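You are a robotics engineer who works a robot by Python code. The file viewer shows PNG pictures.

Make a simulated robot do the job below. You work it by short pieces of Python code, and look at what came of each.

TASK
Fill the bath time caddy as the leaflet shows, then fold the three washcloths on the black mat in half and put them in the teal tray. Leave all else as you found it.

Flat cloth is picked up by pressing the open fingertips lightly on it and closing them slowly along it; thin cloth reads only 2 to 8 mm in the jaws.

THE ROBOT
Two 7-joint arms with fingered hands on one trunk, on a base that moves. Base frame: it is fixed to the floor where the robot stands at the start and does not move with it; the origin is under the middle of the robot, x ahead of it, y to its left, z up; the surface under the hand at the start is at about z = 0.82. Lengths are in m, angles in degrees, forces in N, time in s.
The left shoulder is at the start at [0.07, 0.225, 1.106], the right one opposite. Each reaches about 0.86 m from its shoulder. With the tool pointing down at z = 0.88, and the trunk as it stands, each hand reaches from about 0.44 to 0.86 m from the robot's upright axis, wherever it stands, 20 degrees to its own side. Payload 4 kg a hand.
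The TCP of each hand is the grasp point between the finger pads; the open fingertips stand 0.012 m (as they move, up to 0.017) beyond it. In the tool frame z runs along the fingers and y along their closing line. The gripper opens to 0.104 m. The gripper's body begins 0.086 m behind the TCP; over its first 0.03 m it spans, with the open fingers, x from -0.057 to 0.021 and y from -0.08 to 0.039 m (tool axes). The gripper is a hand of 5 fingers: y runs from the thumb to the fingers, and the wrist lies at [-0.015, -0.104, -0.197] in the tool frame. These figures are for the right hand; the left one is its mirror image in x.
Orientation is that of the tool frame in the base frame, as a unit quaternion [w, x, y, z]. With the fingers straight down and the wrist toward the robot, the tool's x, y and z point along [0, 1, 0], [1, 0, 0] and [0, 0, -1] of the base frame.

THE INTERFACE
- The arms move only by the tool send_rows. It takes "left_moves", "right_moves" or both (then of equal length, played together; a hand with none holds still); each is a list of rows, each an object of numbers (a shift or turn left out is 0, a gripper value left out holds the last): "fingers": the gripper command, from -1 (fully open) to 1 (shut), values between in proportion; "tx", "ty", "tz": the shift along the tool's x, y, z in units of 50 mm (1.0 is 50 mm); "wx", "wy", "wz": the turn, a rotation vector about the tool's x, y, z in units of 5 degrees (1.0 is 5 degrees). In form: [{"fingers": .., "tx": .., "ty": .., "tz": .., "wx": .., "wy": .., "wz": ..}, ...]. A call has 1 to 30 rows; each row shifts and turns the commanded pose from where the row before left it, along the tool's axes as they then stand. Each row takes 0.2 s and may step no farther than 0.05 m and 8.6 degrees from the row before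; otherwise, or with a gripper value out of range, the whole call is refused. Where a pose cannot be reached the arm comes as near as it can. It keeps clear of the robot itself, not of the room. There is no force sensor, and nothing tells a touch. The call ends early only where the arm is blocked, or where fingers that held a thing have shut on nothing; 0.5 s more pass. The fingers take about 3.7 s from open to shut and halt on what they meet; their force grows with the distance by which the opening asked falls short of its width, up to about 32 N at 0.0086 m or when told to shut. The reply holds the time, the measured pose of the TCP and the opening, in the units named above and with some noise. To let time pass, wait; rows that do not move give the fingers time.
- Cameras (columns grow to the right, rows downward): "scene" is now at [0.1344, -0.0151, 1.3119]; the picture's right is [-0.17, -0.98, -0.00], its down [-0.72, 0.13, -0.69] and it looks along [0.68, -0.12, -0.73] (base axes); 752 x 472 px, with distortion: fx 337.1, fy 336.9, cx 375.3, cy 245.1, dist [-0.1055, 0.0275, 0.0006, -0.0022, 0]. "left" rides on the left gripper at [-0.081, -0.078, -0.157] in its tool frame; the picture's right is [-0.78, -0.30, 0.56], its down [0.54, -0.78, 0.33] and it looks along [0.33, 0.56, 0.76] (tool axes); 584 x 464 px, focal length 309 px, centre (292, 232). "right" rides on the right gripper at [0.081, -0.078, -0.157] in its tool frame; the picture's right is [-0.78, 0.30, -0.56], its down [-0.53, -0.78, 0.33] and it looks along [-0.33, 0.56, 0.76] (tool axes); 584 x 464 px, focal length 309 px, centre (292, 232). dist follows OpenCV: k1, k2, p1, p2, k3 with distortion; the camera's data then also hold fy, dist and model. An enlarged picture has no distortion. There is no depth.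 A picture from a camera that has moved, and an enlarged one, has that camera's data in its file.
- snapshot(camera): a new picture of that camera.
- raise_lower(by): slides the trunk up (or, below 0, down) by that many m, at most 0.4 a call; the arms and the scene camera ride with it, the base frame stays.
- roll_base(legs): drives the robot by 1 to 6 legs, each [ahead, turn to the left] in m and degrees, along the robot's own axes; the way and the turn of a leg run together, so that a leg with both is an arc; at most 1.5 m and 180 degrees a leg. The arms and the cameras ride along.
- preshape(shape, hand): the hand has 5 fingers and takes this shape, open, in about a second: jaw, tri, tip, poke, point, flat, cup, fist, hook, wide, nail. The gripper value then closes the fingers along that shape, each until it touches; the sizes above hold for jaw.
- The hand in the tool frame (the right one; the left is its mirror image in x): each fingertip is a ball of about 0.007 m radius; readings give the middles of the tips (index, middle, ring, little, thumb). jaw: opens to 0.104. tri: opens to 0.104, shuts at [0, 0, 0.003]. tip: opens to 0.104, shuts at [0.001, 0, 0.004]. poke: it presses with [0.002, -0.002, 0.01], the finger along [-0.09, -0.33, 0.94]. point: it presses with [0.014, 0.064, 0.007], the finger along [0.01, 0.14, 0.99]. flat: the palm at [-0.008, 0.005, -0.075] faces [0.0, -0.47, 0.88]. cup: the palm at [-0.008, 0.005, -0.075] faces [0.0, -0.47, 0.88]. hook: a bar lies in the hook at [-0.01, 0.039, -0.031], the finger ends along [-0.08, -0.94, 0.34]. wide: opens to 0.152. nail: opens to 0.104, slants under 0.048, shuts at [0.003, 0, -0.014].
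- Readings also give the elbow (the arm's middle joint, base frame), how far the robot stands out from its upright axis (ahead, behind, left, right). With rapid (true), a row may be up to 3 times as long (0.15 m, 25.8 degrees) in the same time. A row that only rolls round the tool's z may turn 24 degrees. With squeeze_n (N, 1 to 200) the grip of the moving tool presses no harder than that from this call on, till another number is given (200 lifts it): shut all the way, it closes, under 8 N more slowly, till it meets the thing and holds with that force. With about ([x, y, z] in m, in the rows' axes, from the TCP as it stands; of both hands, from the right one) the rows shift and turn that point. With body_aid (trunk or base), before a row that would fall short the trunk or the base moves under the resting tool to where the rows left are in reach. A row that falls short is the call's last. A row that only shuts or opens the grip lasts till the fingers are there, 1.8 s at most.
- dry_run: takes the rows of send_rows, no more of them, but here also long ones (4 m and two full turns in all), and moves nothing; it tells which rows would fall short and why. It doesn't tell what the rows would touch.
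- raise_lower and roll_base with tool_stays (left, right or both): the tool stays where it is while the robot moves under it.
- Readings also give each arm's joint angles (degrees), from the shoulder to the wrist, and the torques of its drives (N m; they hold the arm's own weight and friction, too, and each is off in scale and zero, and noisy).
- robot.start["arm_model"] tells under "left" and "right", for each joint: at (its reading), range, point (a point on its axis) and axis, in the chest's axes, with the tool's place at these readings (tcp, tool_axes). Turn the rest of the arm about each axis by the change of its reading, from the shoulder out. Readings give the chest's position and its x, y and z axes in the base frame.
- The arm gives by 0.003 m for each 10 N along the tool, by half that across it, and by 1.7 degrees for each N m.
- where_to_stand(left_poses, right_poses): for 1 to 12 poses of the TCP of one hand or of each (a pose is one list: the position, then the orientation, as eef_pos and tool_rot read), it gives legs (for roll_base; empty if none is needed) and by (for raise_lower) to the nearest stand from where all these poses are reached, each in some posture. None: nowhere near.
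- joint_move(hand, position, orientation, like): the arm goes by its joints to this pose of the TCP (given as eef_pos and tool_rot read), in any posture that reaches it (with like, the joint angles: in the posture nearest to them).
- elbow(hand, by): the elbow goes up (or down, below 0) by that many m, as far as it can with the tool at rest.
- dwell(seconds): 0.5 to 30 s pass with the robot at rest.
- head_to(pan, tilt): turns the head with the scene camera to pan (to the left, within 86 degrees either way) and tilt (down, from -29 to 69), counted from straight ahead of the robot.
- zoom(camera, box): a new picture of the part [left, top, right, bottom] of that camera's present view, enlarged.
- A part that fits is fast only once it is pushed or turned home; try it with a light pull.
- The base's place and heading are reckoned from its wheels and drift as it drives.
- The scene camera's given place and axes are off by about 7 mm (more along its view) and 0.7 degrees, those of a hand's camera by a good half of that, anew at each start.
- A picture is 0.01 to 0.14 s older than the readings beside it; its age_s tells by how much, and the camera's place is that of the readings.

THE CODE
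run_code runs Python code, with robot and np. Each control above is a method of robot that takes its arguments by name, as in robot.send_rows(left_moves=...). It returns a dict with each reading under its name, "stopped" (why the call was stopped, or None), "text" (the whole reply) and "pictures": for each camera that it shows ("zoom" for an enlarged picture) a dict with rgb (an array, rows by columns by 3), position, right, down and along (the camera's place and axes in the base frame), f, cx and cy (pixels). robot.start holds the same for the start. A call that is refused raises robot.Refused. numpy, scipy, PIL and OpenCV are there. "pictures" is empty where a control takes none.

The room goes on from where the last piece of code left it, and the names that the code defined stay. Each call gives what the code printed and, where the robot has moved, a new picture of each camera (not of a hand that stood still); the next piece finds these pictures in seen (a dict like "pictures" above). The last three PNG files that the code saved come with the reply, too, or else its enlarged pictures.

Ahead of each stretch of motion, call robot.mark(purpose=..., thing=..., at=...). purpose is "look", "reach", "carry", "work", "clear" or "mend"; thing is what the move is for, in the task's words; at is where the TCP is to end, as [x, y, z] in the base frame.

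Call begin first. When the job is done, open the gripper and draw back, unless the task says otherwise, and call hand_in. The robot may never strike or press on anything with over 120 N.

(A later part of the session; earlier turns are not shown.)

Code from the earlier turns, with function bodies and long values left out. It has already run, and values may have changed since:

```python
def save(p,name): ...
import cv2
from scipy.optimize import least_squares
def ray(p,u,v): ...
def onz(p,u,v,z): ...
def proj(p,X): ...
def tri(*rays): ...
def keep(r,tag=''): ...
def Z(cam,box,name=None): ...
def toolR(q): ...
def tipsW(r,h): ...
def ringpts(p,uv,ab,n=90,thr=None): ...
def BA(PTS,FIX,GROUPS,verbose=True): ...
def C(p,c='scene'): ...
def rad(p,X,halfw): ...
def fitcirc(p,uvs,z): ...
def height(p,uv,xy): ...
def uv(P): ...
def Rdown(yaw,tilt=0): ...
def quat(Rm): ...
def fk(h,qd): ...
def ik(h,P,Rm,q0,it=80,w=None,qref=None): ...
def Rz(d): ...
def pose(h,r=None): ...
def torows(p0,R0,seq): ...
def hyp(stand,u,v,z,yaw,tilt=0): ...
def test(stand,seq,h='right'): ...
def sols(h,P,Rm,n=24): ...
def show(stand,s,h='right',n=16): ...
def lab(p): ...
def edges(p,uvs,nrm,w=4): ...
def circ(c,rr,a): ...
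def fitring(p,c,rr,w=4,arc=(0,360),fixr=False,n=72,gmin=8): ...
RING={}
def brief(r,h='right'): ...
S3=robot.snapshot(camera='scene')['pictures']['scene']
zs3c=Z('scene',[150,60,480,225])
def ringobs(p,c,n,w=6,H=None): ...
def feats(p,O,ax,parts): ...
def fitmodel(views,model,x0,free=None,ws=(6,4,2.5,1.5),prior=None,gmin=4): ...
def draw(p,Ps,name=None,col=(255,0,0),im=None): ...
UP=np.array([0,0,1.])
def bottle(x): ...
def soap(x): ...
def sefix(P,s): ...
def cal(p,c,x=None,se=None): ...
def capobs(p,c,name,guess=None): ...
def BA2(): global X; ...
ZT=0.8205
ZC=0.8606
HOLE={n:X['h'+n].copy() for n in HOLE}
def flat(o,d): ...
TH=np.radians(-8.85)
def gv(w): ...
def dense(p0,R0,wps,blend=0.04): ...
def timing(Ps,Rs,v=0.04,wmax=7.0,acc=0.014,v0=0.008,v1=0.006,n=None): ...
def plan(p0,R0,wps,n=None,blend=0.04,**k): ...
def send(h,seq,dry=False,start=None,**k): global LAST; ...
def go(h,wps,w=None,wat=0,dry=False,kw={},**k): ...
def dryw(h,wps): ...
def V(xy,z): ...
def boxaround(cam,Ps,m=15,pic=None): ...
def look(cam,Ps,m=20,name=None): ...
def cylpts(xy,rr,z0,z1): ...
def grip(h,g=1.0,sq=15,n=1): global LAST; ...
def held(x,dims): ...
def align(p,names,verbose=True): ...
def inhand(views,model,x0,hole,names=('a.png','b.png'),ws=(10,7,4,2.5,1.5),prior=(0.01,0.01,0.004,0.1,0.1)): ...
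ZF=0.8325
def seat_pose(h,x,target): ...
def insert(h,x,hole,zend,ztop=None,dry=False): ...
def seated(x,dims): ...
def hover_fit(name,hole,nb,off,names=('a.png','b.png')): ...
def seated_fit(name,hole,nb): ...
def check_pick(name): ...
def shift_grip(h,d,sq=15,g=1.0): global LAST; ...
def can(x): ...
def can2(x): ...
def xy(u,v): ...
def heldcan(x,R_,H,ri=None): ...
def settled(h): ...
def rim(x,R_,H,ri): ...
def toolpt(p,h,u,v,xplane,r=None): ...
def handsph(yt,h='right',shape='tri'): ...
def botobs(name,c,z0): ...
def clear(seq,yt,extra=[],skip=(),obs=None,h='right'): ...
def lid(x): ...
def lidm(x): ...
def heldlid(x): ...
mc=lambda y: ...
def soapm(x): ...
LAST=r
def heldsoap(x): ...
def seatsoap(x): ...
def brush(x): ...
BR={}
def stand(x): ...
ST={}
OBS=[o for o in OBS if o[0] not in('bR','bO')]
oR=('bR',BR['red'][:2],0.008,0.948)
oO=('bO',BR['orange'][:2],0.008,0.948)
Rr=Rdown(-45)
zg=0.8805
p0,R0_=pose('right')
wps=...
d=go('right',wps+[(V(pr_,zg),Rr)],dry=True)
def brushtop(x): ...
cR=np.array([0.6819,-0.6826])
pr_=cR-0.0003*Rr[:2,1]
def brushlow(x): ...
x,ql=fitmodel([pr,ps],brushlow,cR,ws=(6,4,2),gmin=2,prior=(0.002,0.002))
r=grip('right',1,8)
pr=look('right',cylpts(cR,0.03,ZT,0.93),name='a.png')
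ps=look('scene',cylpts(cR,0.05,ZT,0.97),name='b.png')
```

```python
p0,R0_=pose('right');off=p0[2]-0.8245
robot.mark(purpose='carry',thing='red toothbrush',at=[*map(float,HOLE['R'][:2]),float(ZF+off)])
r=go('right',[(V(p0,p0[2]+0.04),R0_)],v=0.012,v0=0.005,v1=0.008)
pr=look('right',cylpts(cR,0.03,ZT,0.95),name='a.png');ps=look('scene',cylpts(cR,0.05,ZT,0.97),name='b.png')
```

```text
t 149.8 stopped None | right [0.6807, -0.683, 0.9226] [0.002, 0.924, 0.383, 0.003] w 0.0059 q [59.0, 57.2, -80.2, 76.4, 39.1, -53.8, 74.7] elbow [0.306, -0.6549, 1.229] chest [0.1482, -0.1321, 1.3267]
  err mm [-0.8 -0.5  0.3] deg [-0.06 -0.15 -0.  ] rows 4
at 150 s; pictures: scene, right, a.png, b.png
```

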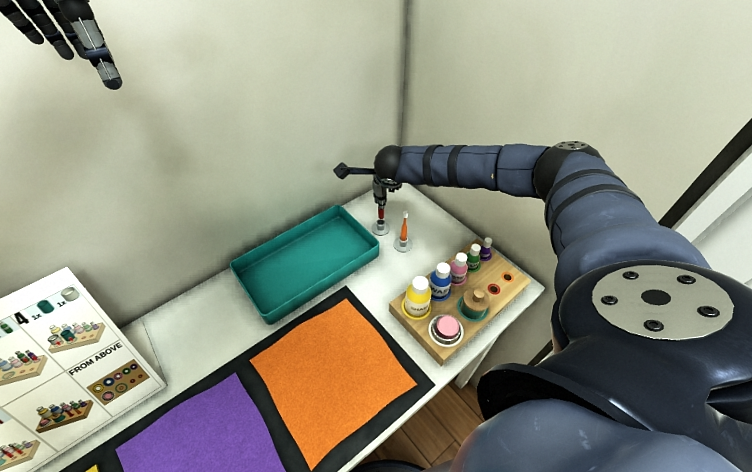

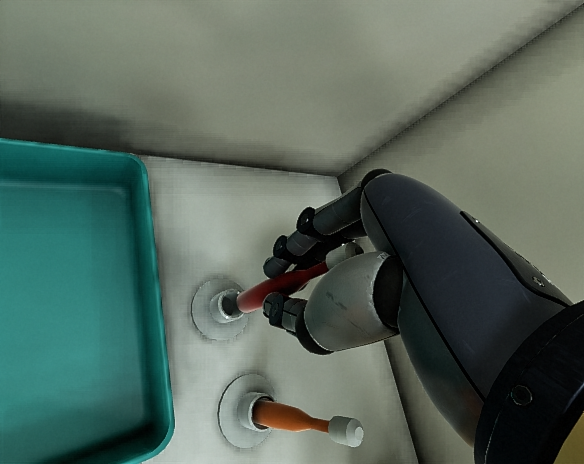

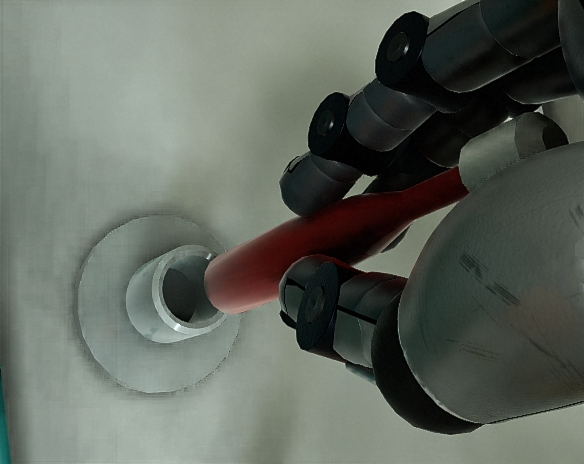

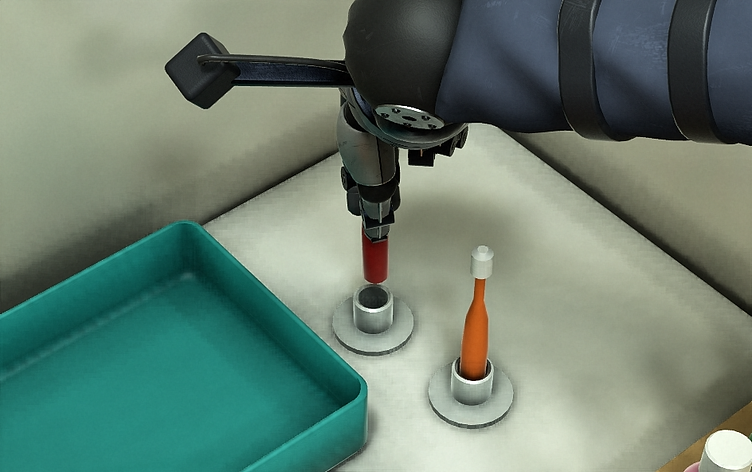

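```python
def heldbrush(x,full=True):
    ax=np.array([x[3],x[4],1.]);ax/=np.linalg.norm(ax)
    pa=[('cyl',0.0078,0.006,0.034),('arc',0.0068,0.0003,-60,60),('cyl',0.003,0.085,0.102),('cyl',0.0061,0.108,0.118,(1,)),('cyl',0.0061,0.108,0.118,(-1,))]
    return np.array(x[:3]),ax,pa
P0,Rt=pose('right')
xl=inhand([pr,ps],heldbrush,[*P0[:2],P0[2]-off,0,0],V(P0,P0[2]-off),ws=(9,6,4,2),prior=(0.005,0.005,0.001,0.05,0.05),names=('c.png','d.png'))
lt=Rt.T@(xl[:3]-P0);la=Rt.T@np.array([xl[3],xl[4],1]);print(lt,la)
Rh=Rdown(-12);hr=HOLE['R'][:2]-(Rh@lt)[:2]
ex=[[0,0,z,0.009] for z in(0.02,0.035,0.05)]
wps2=[(V(P0,1.03),Rt,0.04),(V(hr,1.025),Rh,0.035),(V(hr,ZC+0.011+off),Rh)]
print(clear(plan(*pose('right'),wps2+[(V(hr,ZF+off),Rh)],v=0.01),0.01,ex,obs=OBS+[oO]));d=go('right',wps2,dry=True);print(d)
def brush_hover(hole,nb):
    pr=look('right',cylpts(HOLE[hole],0.03,ZC,0.97));ps=look('scene',cylpts(HOLE[hole],0.045,ZC,0.97))
    va=[align(pr,nb),align(ps,nb)];P0,Rt=pose('right');a=Rt@la
    return inhand(va,heldbrush,[*(P0+Rt@lt),a[0]/a[2],a[1]/a[2]],HOLE[hole],ws=(7,4,2.5,1.5),prior=(0.005,0.005,0.001,0.03,0.03)),va
if d.startswith('every'):
    r=go('right',wps2,v=0.038);print(r['right_fingertips'])
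    xh,va=brush_hover('R','RO')
```

```text
foot [ 0.6795 -0.6811  0.8695] off hole mm [-1.2  1.9  4.7] lean deg [1.59 0.12] q 0.65
[ 0.0003 -0.0025  0.0531] [ 0.0251  0.0241 -0.9998]
{'bO': (0.022, 17)}
every row is in reach
t 153.4 stopped None | right [0.3412, -0.691, 0.931] [-0.001, 0.778, 0.629, -0.002] w 0.0055 q [73.0, 113.3, -120.8, 114.9, 41.5, -10.7, 39.3] elbow [0.021, -0.653, 1.351] chest [0.1481, -0.1327, 1.327]
  err mm [0.4 0.8 1.6] deg [-0.06  0.25 -0.09] rows 16
[[0.0102, 0.0093, 0.0041], [-0.0088, 0.0091, 0.0036], [-0.0254, -0.0041, -0.0658], [-0.0364, -0.0051, -0.0705], [-0.0001, -0.0121, 0.0026]]
  ring offs [('R', [-0.1, 0.5], 0.79), ('O', [0.0, 0.5], 0.46)]
  ring offs [('R', [0.1, -0.3], 0.81), ('O', [0.0, -0.4], 0.6)]
foot [ 0.3395 -0.69    0.8754] off hole mm [ 1.2  1.  14.7] lean deg [ 2.56 -0.66] q 0.77
at 153 s; pictures: scene, right, d.png, a.png, b.png
```

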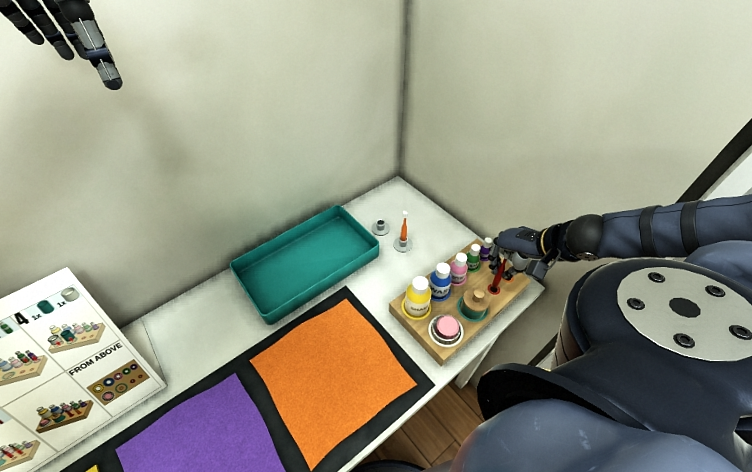

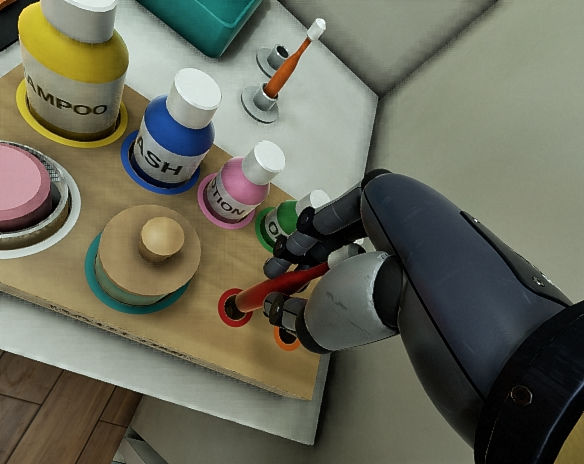

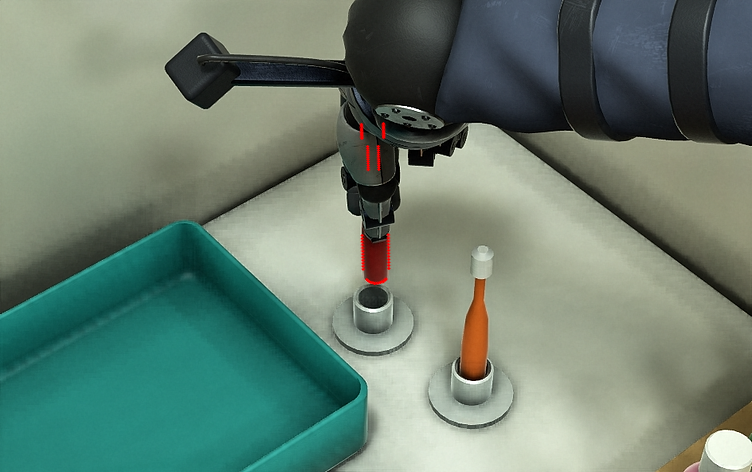

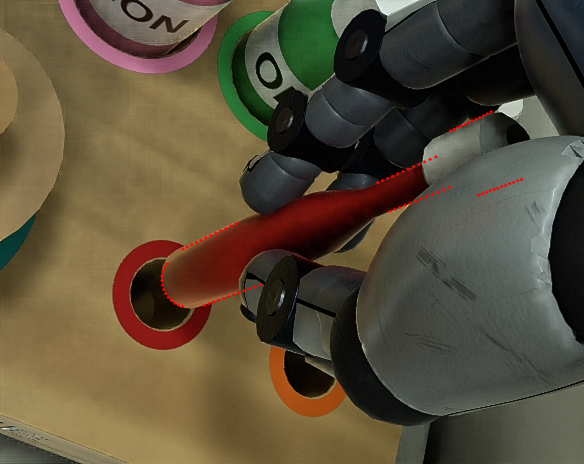

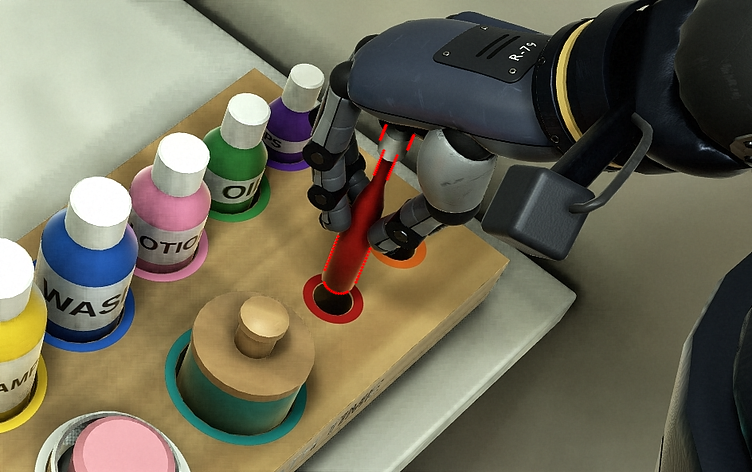

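```python
def totool(p,P0,Rt):
    q=dict(p);q['position']=Rt.T@(p['position']-P0)
    for k in('right','down','along'): q[k]=Rt.T@p[k]
    return q
P1,R1=pose('right')
tv=[totool(pr,P0,Rt),totool(ps,P0,Rt),totool(va[0],P1,R1),totool(va[1],P1,R1)]
def brushT(x): # tool frame: x,y at z=0; slopes; foot z; foot r; head-bottom z
    ax=np.array([x[2],x[3],-1.]);ax/=np.linalg.norm(ax);O=np.array([x[0],x[1],0.])
    return O,ax,[('cyl',0.0078,-x[4]+0.006,-0.020),('arc',x[5],-x[4],-70,70),('cyl',0.003,0.028,0.043),('arc',0.0061,x[6],-70,70),('cyl',0.0061,x[6]+0.002,x[6]+0.010)]
xb,ql=fitmodel([tv[0],tv[2],tv[3]],brushT,[0.0003,-0.0003,0.01,0.035,0.0505,0.007,0.0477],ws=(8,5,3,2),prior=(0.003,0.003,0.05,0.05,0.005,0.0005,0.0007));print(xb,ql)
for p,nm in zip(tv[1:],('a.png','b.png','c.png')): draw(p,[feats(p,*brushT(xb))[0]],nm)
O,ax,_=brushT(xb);foot=P1+R1@(O-ax*xb[4]);aw=R1@ax;print('foot',foot,(foot-HOLE['R'])*1000,'lean',np.degrees(aw[:2]))
```

```text
[-0.0008  0.0016  0.0288  0.0212  0.0578  0.008   0.0481] 0.6297709923664122
foot [ 0.3408 -0.6935  0.8732] [ 2.4222 -2.4428 12.5815] lean [1.7846 1.4124]
at 153 s; pictures: a.png, b.png, c.png
```

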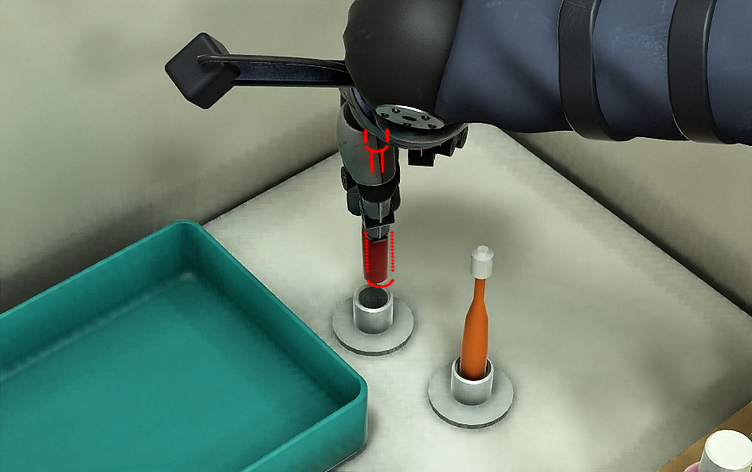

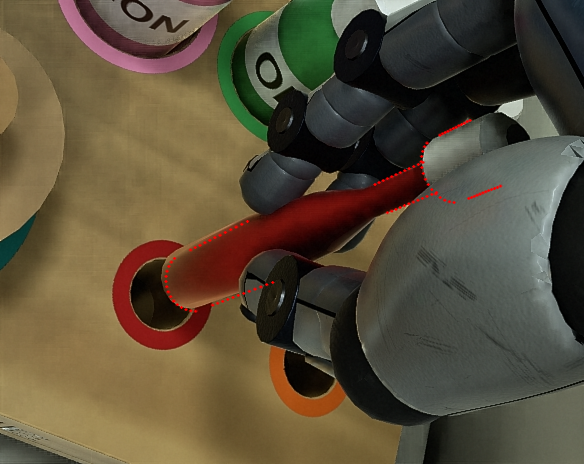

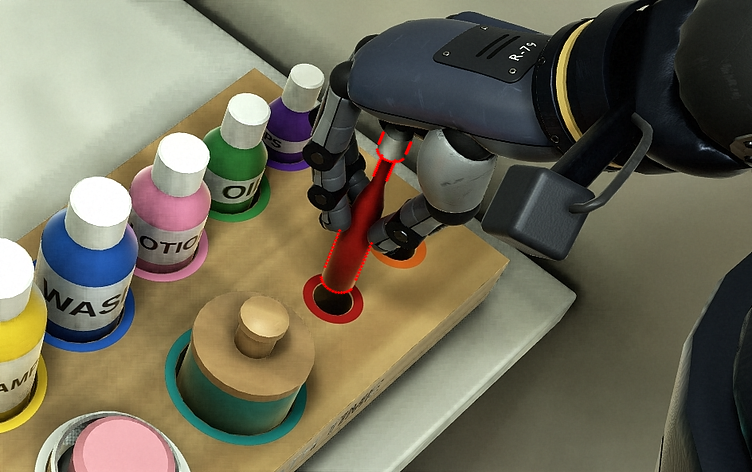

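```python
def footfit(hole,zf,nb,names=('a.png','b.png')):
    out=[];vs=[]
    for cam,nm in zip(('right','scene'),names):
        p=align(look(cam,cylpts(HOLE[hole],0.017,ZC,zf+0.03),m=4),nb,False);vs.append(p)
        m=lambda y:(np.array([y[0],y[1],zf]),np.array([y[2],y[3],1.]),[('cyl',0.0078,0.004,0.026),('arc',0.0078,0.0002,-80,80)])
        best=None
        for dy in(-0.002,0,0.002):
          for dx in (-0.0015,0.0015):
            y,ql=fitmodel([p],m,[HOLE[hole][0]+dx,HOLE[hole][1]+dy,0.02,0.0],ws=(12,7,4,2),prior=(0.01,0.01,0.02,0.02),gmin=2)
            if best is None or ql>best[1]: best=(y,ql)
        y,ql=best;print(cam,np.round((y[:2]-HOLE[hole][:2])*1000,1),np.round(np.degrees(y[2:]),1),round(ql,2));out.append(y)
        draw(p,[feats(p,*m(y))[0],circ(HOLE[hole],RING[hole],np.linspace(0,6.28,40))],nm,col=(0,255,255))
    return out
o=footfit('R',pose('right')[0][2]-off,'R')
```

```text
right [-1.8 -0.7] [ 1.  -0.1] 0.8
scene [ 2.1 -3.3] [ 2.8 -0. ] 0.89
at 153 s; pictures: a.png, b.png
```

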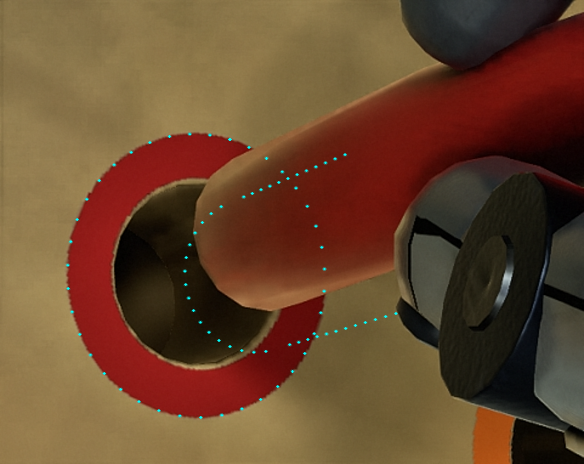

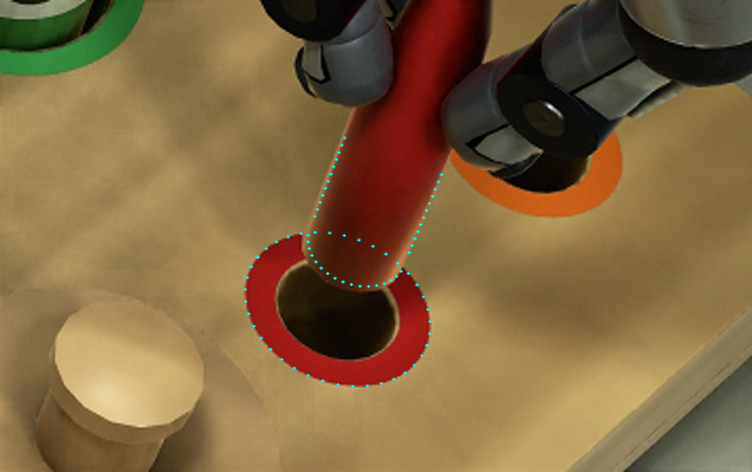

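```python
zf=pose('right')[0][2]-off
pa=align(look('right',cylpts(HOLE['R'],0.017,ZC,zf+0.03),m=4),'R',False);pb_=align(look('scene',cylpts(HOLE['R'],0.017,ZC,zf+0.03),m=4),'R',False)
A=[(208,183),(197,208),(194,235),(202,265),(222,291),(245,305),(270,310)];B=[(304,245),(310,265),(328,282),(348,290),(370,292),(392,284)]
for z in(zf-0.002,zf,zf+0.002,zf+0.004):
    o=[]
    for p,pts in((pa,A),(pb_,B)):
        P=np.array([onz(p,*q,z)[:2] for q in pts])
        s=least_squares(lambda c:np.linalg.norm(P-c,axis=1)-0.008,HOLE['R'][:2]+[0.002,-0.002]);o.append(np.round((s.x-HOLE['R'][:2])*1000,1))
    print(round(z,4),o,fitcirc(pa,A,z)[1])
```

```text
0.8712 [array([ 3.3, -1.8]), array([ 2.3, -3.8])] 0.008151578550764026
0.8732 [array([ 2.9, -1. ]), array([ 2.1, -2.3])] 0.008077243143514894
0.8752 [array([ 2.4, -0.2]), array([ 1.8, -0.8])] 0.008002907736238157
0.8772 [array([1.9, 0.6]), array([1.6, 0.6])] 0.007928572328950542
at 153 s; pictures: 353_zoom.png, 355_zoom.png
```

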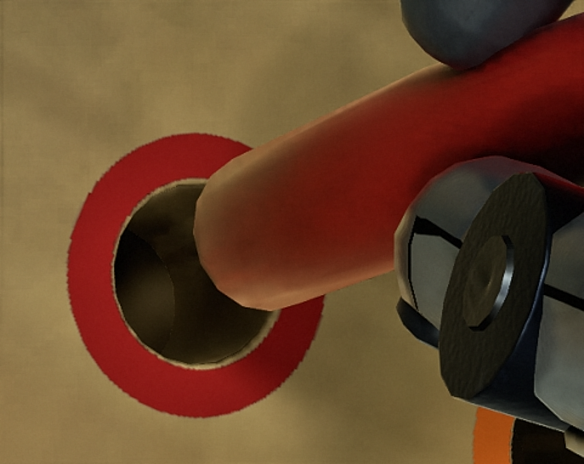

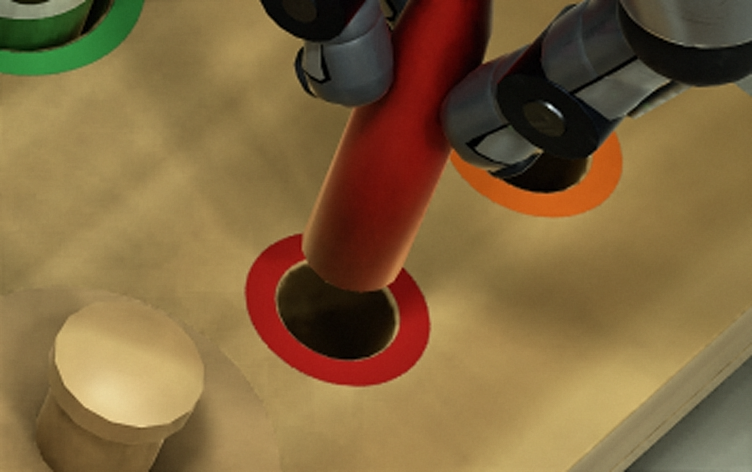

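```python
xh=np.array([HOLE['R'][0]+0.0019,HOLE['R'][1]+0.0003,0.8765,np.radians(2.2),np.radians(0.2)])
r=insert('right',xh,HOLE['R'],ZF+0.0012);print(r['right_fingertips'])
pr=look('right',cylpts(HOLE['R'],0.03,ZC,0.93),name='a.png');ps=look('scene',cylpts(HOLE['R'],0.04,ZC,0.94),name='b.png')
```

```text
t 155.3 stopped None | right [0.3371, -0.6916, 0.8884] [0.009, 0.778, 0.629, 0.013] w 0.0055 q [91.9, 113.6, -140.7, 109.0, 33.0, -7.7, 41.7] elbow [0.015, -0.65, 1.308] chest [0.1481, -0.1323, 1.327]
  err mm [-0.1 -0.1  0.2] deg [-0.01  0.14  0.  ] rows 7
[[0.0102, 0.0093, 0.0041], [-0.0088, 0.0091, 0.0036], [-0.0254, -0.0041, -0.0658], [-0.0364, -0.0051, -0.0705], [-0.0001, -0.0121, 0.0026]]
at 155 s; pictures: scene, right, a.png, b.png
```

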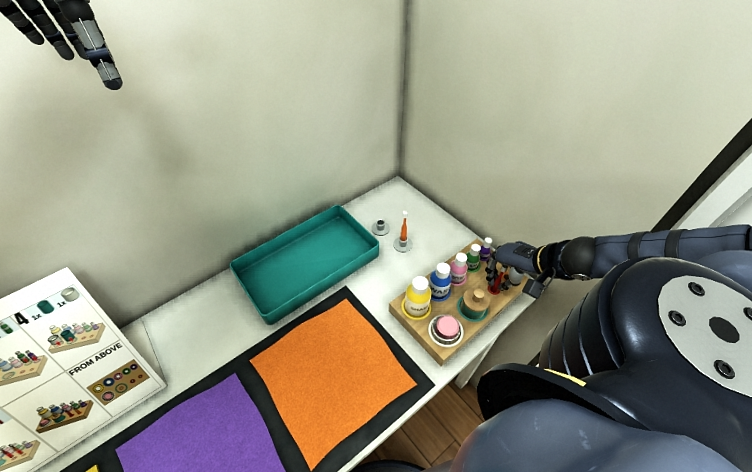

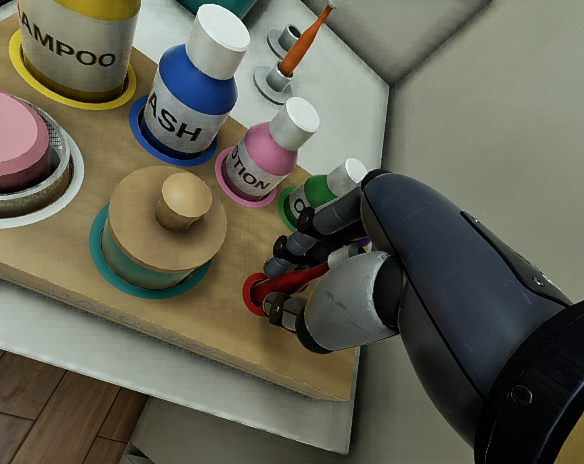

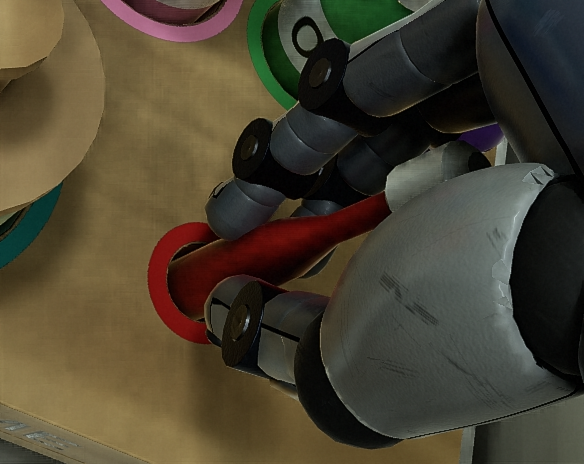

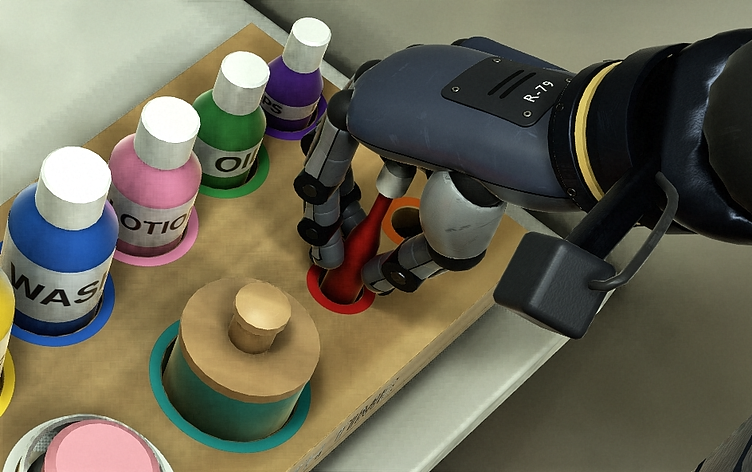

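```python
robot.mark(purpose='clear',thing='red toothbrush',at=[*map(float,HOLE['R'][:2]),1.0])
r=grip('right',gv(0.035),None)
OBS.append(('bR',HOLE['R'][:2],0.009,0.956))
Ro=Rdown(-25);cO=BR['orange'][:2]+[-0.0008,-0.0004];po=cO-0.0003*Ro[:2,1];p0,R0_=pose('right')
wps=[(V(p0,1.005),R0_,0.025),(V(po,1.005),Ro,0.025),(V(po,0.965),Ro,0.005),(V(po,zg+0.001),Ro)]
print(clear(plan(*pose('right'),wps,v=0.01),0.026,obs=OBS+[oO]));d=go('right',wps,dry=True,v=0.03);print(d)
Rh=Rdown(-20);ho=HOLE['O'][:2]-(Rh@np.array([0,-0.0005,0]))[:2]
print(dryw('right',wps+[(V(po,1.025),Ro),(V(ho,1.02),Rh),(V(ho,0.93),Rh),(V(ho,0.886),Rh)]))
```

```text
t 157.0 stopped None | right [0.3369, -0.6915, 0.8885] [0.009, 0.778, 0.629, 0.013] w 0.035 q [91.8, 113.6, -140.7, 109.0, 33.0, -7.7, 41.7] elbow [0.014, -0.65, 1.308] chest [0.1481, -0.1322, 1.327]
  tips [[0.0095, 0.0242, 0.0042], [-0.0091, 0.0247, 0.004], [-0.0246, -0.0073, -0.0563], [-0.0371, -0.0084, -0.0627], [0.0004, -0.0263, 0.0035]]
{'green': (0.023, 0), 'greencap': (0.024, 0), 'bR': (0.008, 2), 'bO': (0.009, 48)}
every row is in reach
every row is in reach
at 157 s; pictures: scene, right
```

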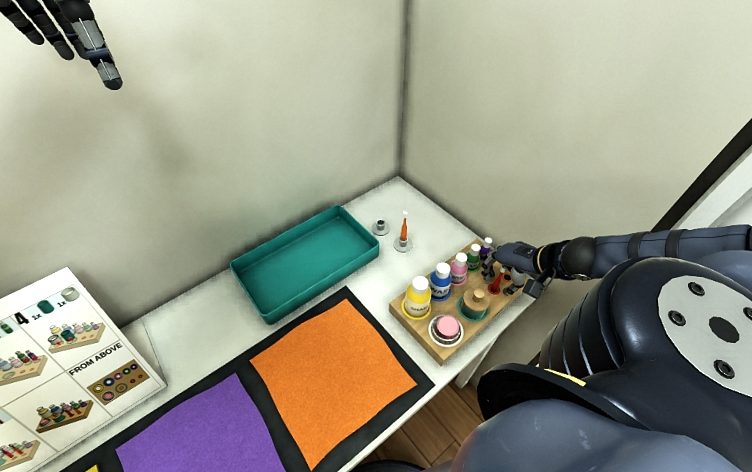

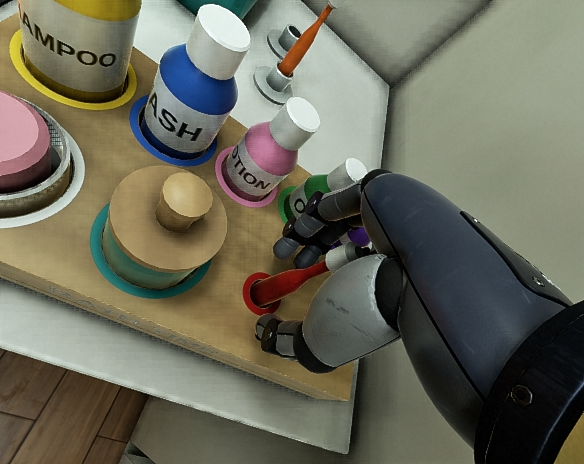

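```python
robot.mark(purpose='reach',thing='orange toothbrush',at=[*map(float,po),zg])
wps=[(V(p0,1.012),R0_,0.025),(V(po,1.012),Ro,0.025),(V(po,0.965),Ro,0.005),(V(po,zg+0.001),Ro)]
r=go('right',wps,v=0.027,v1=0.004)
pr=look('right',cylpts(cO,0.03,ZT,0.93));ps=look('scene',cylpts(cO,0.05,ZT,0.97))
x,ql=fitmodel([pr],brushlow,cO,ws=(6,4,2),gmin=2,prior=(0.001,0.001));draw(pr,[feats(pr,*brushlow(x))[0],tipsW(r,'right'),feats(pr,*stand(ST['orange']))[0]],'a.png');draw(ps,[feats(ps,*brushtop(x))[0]],'b.png')
print(x,ql,'in tool',pose('right')[1].T@(V(x,0.877)-pose('right')[0]))
```

```text
t 161.6 stopped None | right [0.5983, -0.6791, 0.8814] [-0.001, 0.842, 0.539, 0.003] w 0.035 q [50.0, 70.0, -83.3, 87.3, 37.4, -33.5, 64.5] elbow [0.235, -0.681, 1.243] chest [0.1484, -0.1321, 1.3261]
  err mm [ 0.2  0.1 -0.1] deg [ 0.28 -0.23  0.25] rows 21
[ 0.5983 -0.6796] 0.7837837837837838 in tool [-0.0005  0.0002  0.0044]
at 162 s; pictures: scene, right, a.png, b.png
```

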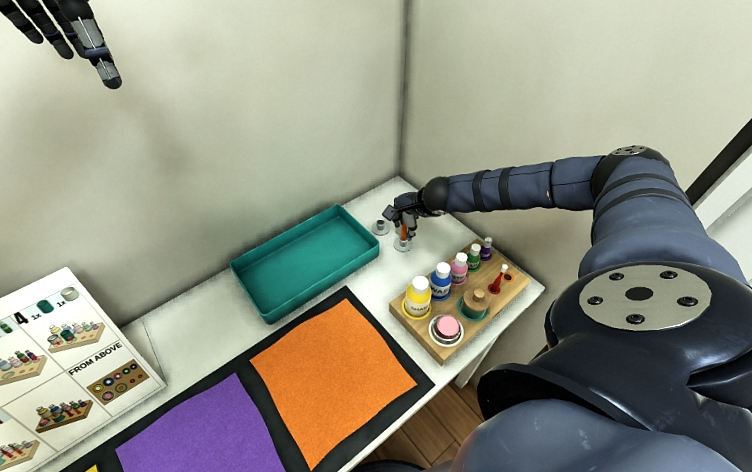

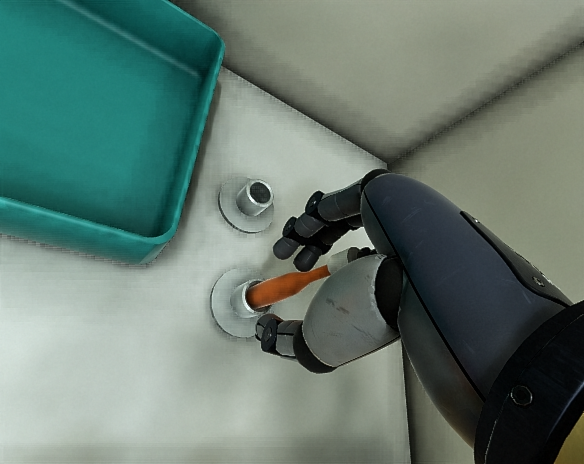

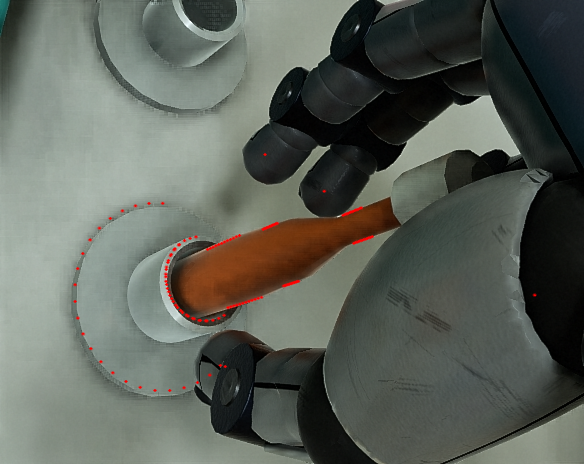

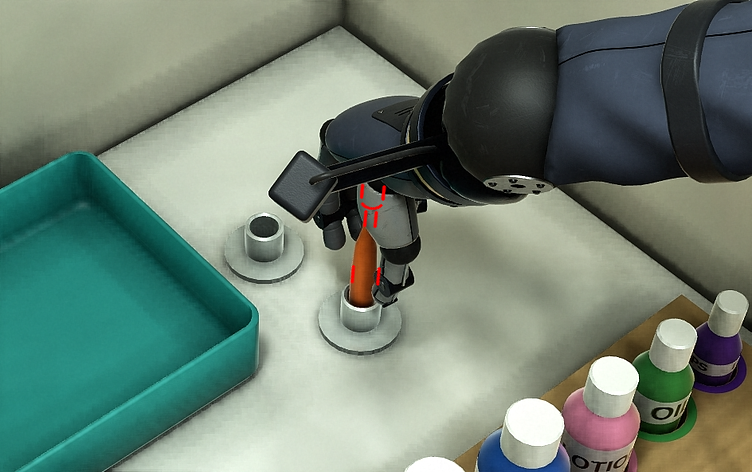

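```python
r=grip('right',1,8);p0,R0_=pose('right');off=p0[2]-0.8280
robot.mark(purpose='carry',thing='orange toothbrush',at=[*map(float,ho),float(ZF+off)])
ho=HOLE['O'][:2]-(Rh@np.array([0,-0.0003,0]))[:2]
seq=[[p0+[0,0,dz],R0_,None] for dz in(0.006,0.016,0.03)]
wps2=[(V(p0,1.02),R0_,0.035),(V(ho,1.025),Rh,0.03),(V(ho,ZC+0.011+off),Rh)]
seq+=plan(seq[-1][0],R0_,wps2,v=0.035,v0=0.018)
print(clear(seq+[[V(ho,ZF+off),Rh]],0.01,ex));d=send('right',seq,True);print(d)
if d.startswith('every') and 0.003<LAST['right_grip_width']<0.009:
    r=send('right',seq);print(r['right_fingertips'])
    zf=pose('right')[0][2]-off
    pa=align(look('right',cylpts(HOLE['O'],0.017,ZC,zf+0.03),m=4,name='a.png'),'O');pb_=align(look('scene',cylpts(HOLE['O'],0.017,ZC,zf+0.03),m=4,name='b.png'),'O')
    lt=np.array([0,-0.0003,off]);la=np.array([0.01,0.03,-1.])
    pr=look('right',cylpts(HOLE['O'],0.03,ZC,0.97));ps=look('scene',cylpts(HOLE['O'],0.045,ZC,0.97),name='c.png')
```

```text
t 163.7 stopped None | right [0.5984, -0.679, 0.8821] [0.0, 0.842, 0.539, 0.003] w 0.0047 q [50.1, 70.0, -83.2, 87.4, 37.3, -33.6, 64.5] elbow [0.235, -0.681, 1.244] chest [0.1483, -0.1322, 1.3261]
  tips [[0.0084, 0.0066, 0.0047], [-0.0087, 0.0106, 0.0039], [-0.0241, -0.0063, -0.0596], [-0.0365, -0.0084, -0.0672], [0.0007, -0.0124, 0.0026]]
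{}
every row is in reach
t 167.8 stopped None | right [0.331, -0.7415, 0.9258] [-0.001, 0.821, 0.571, 0.0] w 0.0044 q [74.8, 113.2, -121.6, 107.8, 49.0, -9.6, 37.5] elbow [0.021, -0.653, 1.346] chest [0.1483, -0.1327, 1.3259]
  err mm [0.4 1.3 0.1] deg [ 0.09  0.07 -0.36] rows 18
[[0.0089, 0.0066, 0.0049], [-0.0086, 0.011, 0.0041], [-0.0251, -0.0045, -0.0652], [-0.0373, -0.0064, -0.0702], [0.0007, -0.0124, 0.0026]]
  ring offs [('O', [0.2, 0.4], 0.52)]
  ring offs [('O', [0.1, -0.3], 0.6)]
at 168 s; pictures: scene, right, a.png, b.png, c.png
```

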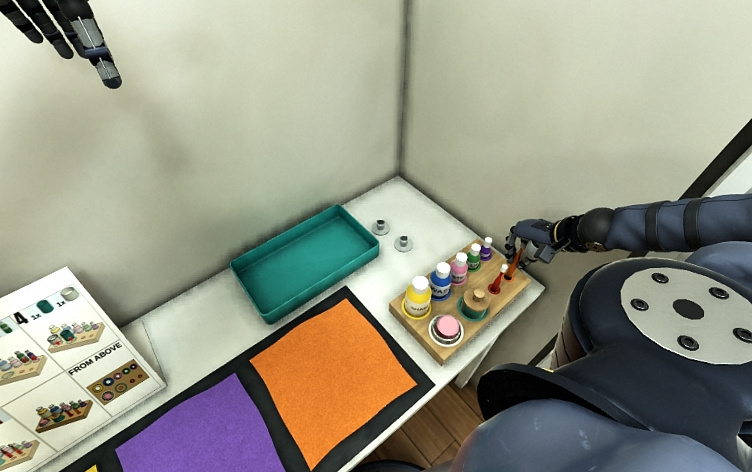

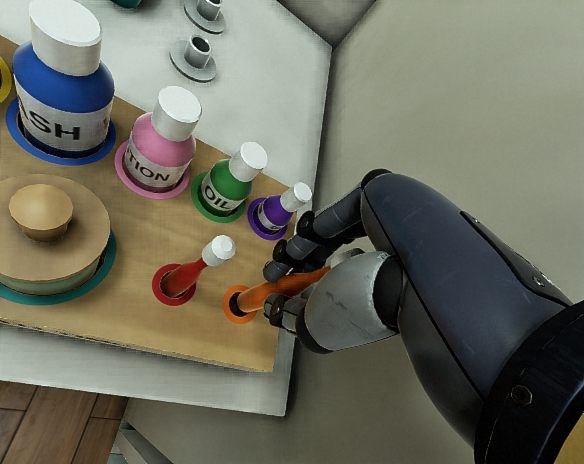

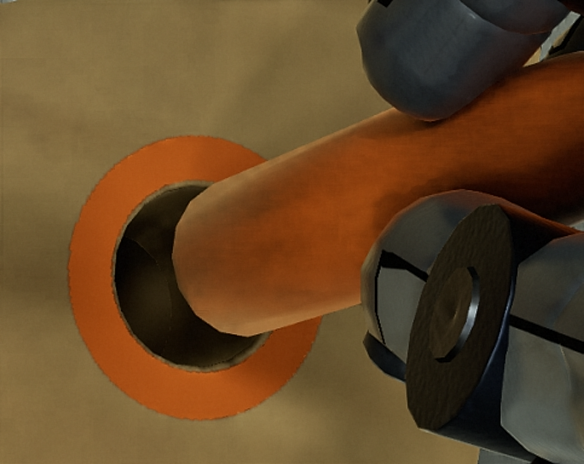

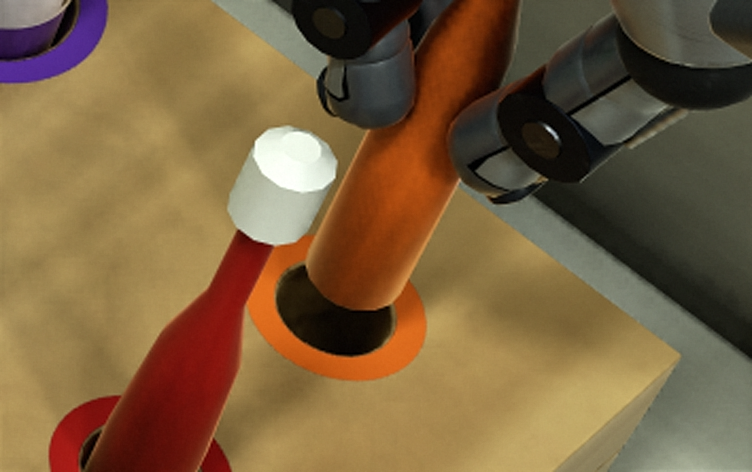

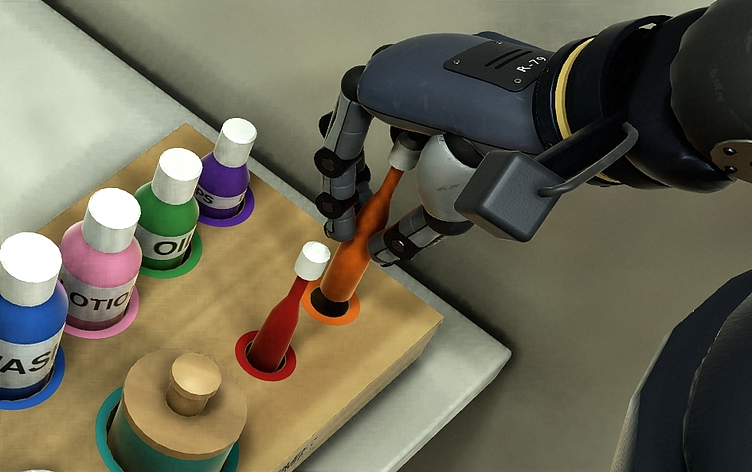

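```python
A=[(190,203),(176,228),(173,258),(180,290),(196,314),(219,331),(248,337)];B=[(306,262),(312,282),(330,300),(350,309),(372,310),(392,303)]
for z in(zf-0.004,zf-0.002,zf,zf+0.002):
    o=[]
    for p,pts in((pa,A),(pb_,B)):
        P=np.array([onz(p,*q,z)[:2] for q in pts])
        s=least_squares(lambda c:np.linalg.norm(P-c,axis=1)-0.008,HOLE['O'][:2]+[0.001,-0.002]);o.append(np.round((s.x-HOLE['O'][:2])*1000,1))
    print(round(z,4),o)
def heldbrush(x):
    ax=np.array([x[3],x[4],1.]);ax/=np.linalg.norm(ax)
    return np.array(x[:3]),ax,[('cyl',0.0079,0.004,0.034),('arc',0.008,0.0,-70,70),('cyl',0.003,0.081,0.094),('arc',0.0061,0.102,-70,70)]
xh=inhand([align(pr,'OR'),align(ps,'OR')],heldbrush,[*HOLE['O'][:2],zf,0.01,0],HOLE['O'],ws=(7,4,2.5,1.5),prior=(0.005,0.005,0.001,0.05,0.05))
```

```text
0.8677 [array([ 0.8, -1.5]), array([ 0.3, -3. ])]
0.8697 [array([ 0.5, -0.6]), array([ 0.1, -1.4])]
0.8717 [array([0.1, 0.3]), array([-0.1,  0.3])]
0.8737 [array([-0.3,  1.2]), array([-0.3,  1.9])]
  ring offs [('O', [0.1, 0.3], 0.79)]
  ring offs [('O', [0.0, -0.4], 0.62), ('R', [0.0, -0.3], 0.83)]
foot [ 0.3304 -0.7424  0.8716] off hole mm [ 0.1  0.3 10.9] lean deg [ 0.64 -0.79] q 0.84
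at 168 s; pictures: a.png, b.png
```

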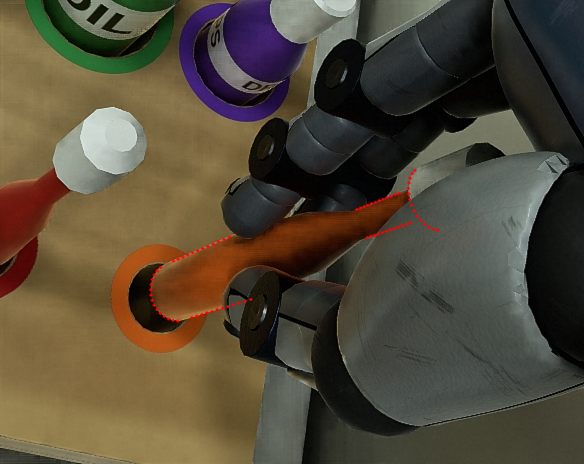

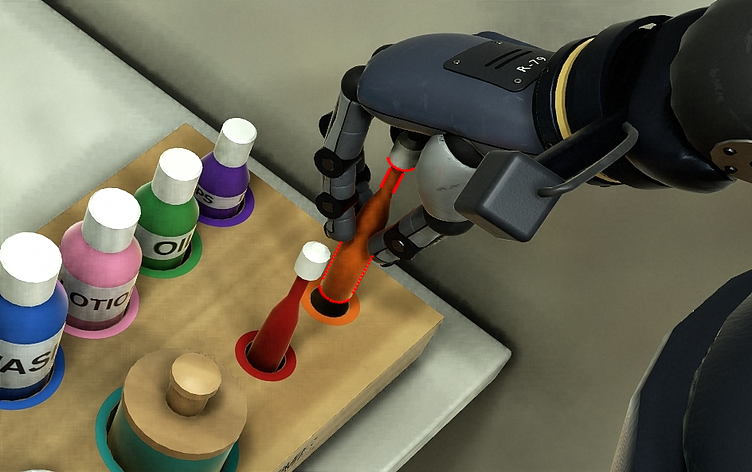

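```python
r=insert('right',xh,HOLE['O'],ZF+0.0008)
pr=look('right',cylpts(HOLE['O'],0.03,ZC,0.93),name='a.png');ps=look('scene',cylpts(HOLE['O'],0.04,ZC,0.94),name='b.png')
```

```text
t 169.6 stopped None | right [0.3305, -0.7416, 0.8884] [0.008, 0.821, 0.571, 0.0] w 0.0044 q [92.1, 113.0, -138.7, 103.4, 39.5, -9.4, 41.4] elbow [0.018, -0.652, 1.307] chest [0.1482, -0.1324, 1.3259]
  err mm [ 0.2 -0.5  0.9] deg [-0.05  0.05 -0.  ] rows 7
at 170 s; pictures: scene, right, a.png, b.png
```

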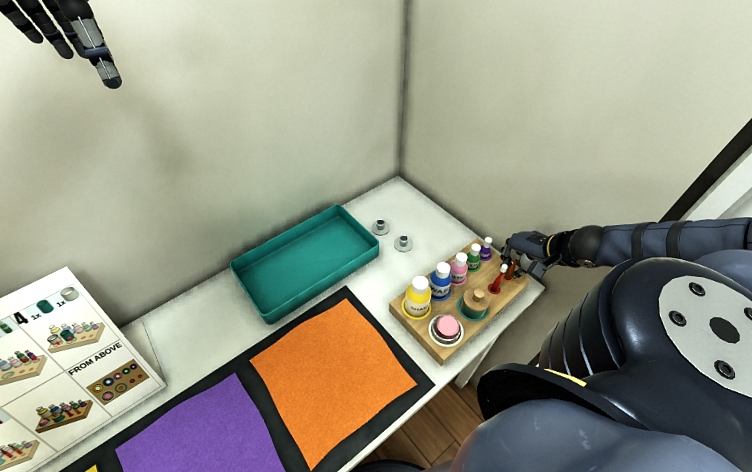

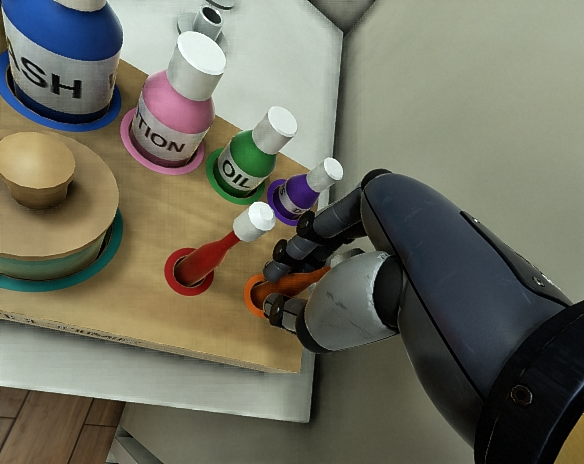

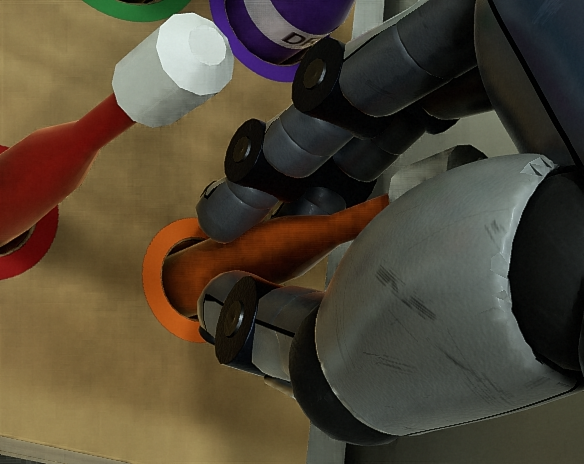

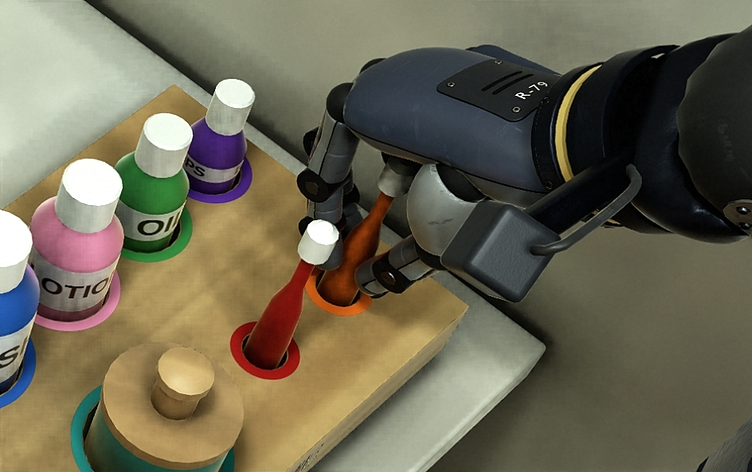

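```python
robot.mark(purpose='clear',thing='orange toothbrush',at=[*map(float,HOLE['O'][:2]),1.02])
r=grip('right',gv(0.035),None)
OBS.append(('bO',HOLE['O'][:2],0.009,0.956))
def topview(p,z,u0,u1,v0,v1,res=0.001):
    U,Vv=np.meshgrid(np.arange(u1,u0,-res),np.arange(v1,v0,-res),indexing='ij')
    P=np.stack([U*np.cos(TH)-Vv*np.sin(TH),U*np.sin(TH)+Vv*np.cos(TH),z+0*U],-1)
    q=proj(p,P.reshape(-1,3)).reshape(*U.shape,2).astype(np.float32)
    return cv2.remap(p['rgb'],q[...,0],q[...,1],cv2.INTER_CUBIC)
def grid(im,u0,u1,v0,v1,res,step=0.05):
    im=im.copy()
    for u in np.arange(np.ceil(u0/step)*step,u1,step):
        y=int(round((u1-u)/res));cv2.line(im,(0,y),(12,y),(255,255,255),1);cv2.putText(im,'%.2f'%u,(14,y+4),0,0.35,(255,255,255),1)
    for v in np.arange(np.ceil(v0/step)*step,v1,step):
        x=int(round((v1-v)/res));cv2.line(im,(x,im.shape[0]-12),(x,im.shape[0]),(255,255,255),1);cv2.putText(im,'%.2f'%v,(x-14,im.shape[0]-16),0,0.33,(255,255,255),1)
    return im
B_=(0.33,0.75,-0.45,0.56)
save(grid(topview(C(S3),0.827,*B_),*B_,0.001),'a.png')
save(grid(topview(C(zs3c),0.827,*B_),*B_,0.001),'b.png')
p=C(S3)
print('left wall floor',[uv(onz(p,*q,0)) for q in((290,222),(272,290),(257,360))],'table left',uv(onz(p,158,196,ZT)),uv(onz(p,216,63,ZT)))
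zz=C(zs3c);save(zz,'c.png')
```

```text
t 171.3 stopped None | right [0.3301, -0.7411, 0.8882] [0.008, 0.821, 0.571, 0.0] w 0.0338 q [92.2, 113.1, -138.8, 103.4, 39.5, -9.4, 41.4] elbow [0.017, -0.651, 1.306] chest [0.1482, -0.1322, 1.3259]
  tips [[0.009, 0.0239, 0.0044], [-0.0084, 0.0248, 0.0037], [-0.0249, -0.0072, -0.0575], [-0.0368, -0.0081, -0.062], [-0.0009, -0.0264, 0.0026]]
left wall floor [array([0.6898, 0.5006]), array([0.3688, 0.5055]), array([0.0797, 0.4987])] table left [0.3696 0.4991] [0.743  0.5015]
at 171 s; pictures: scene, right, a.png, b.png, c.png
```

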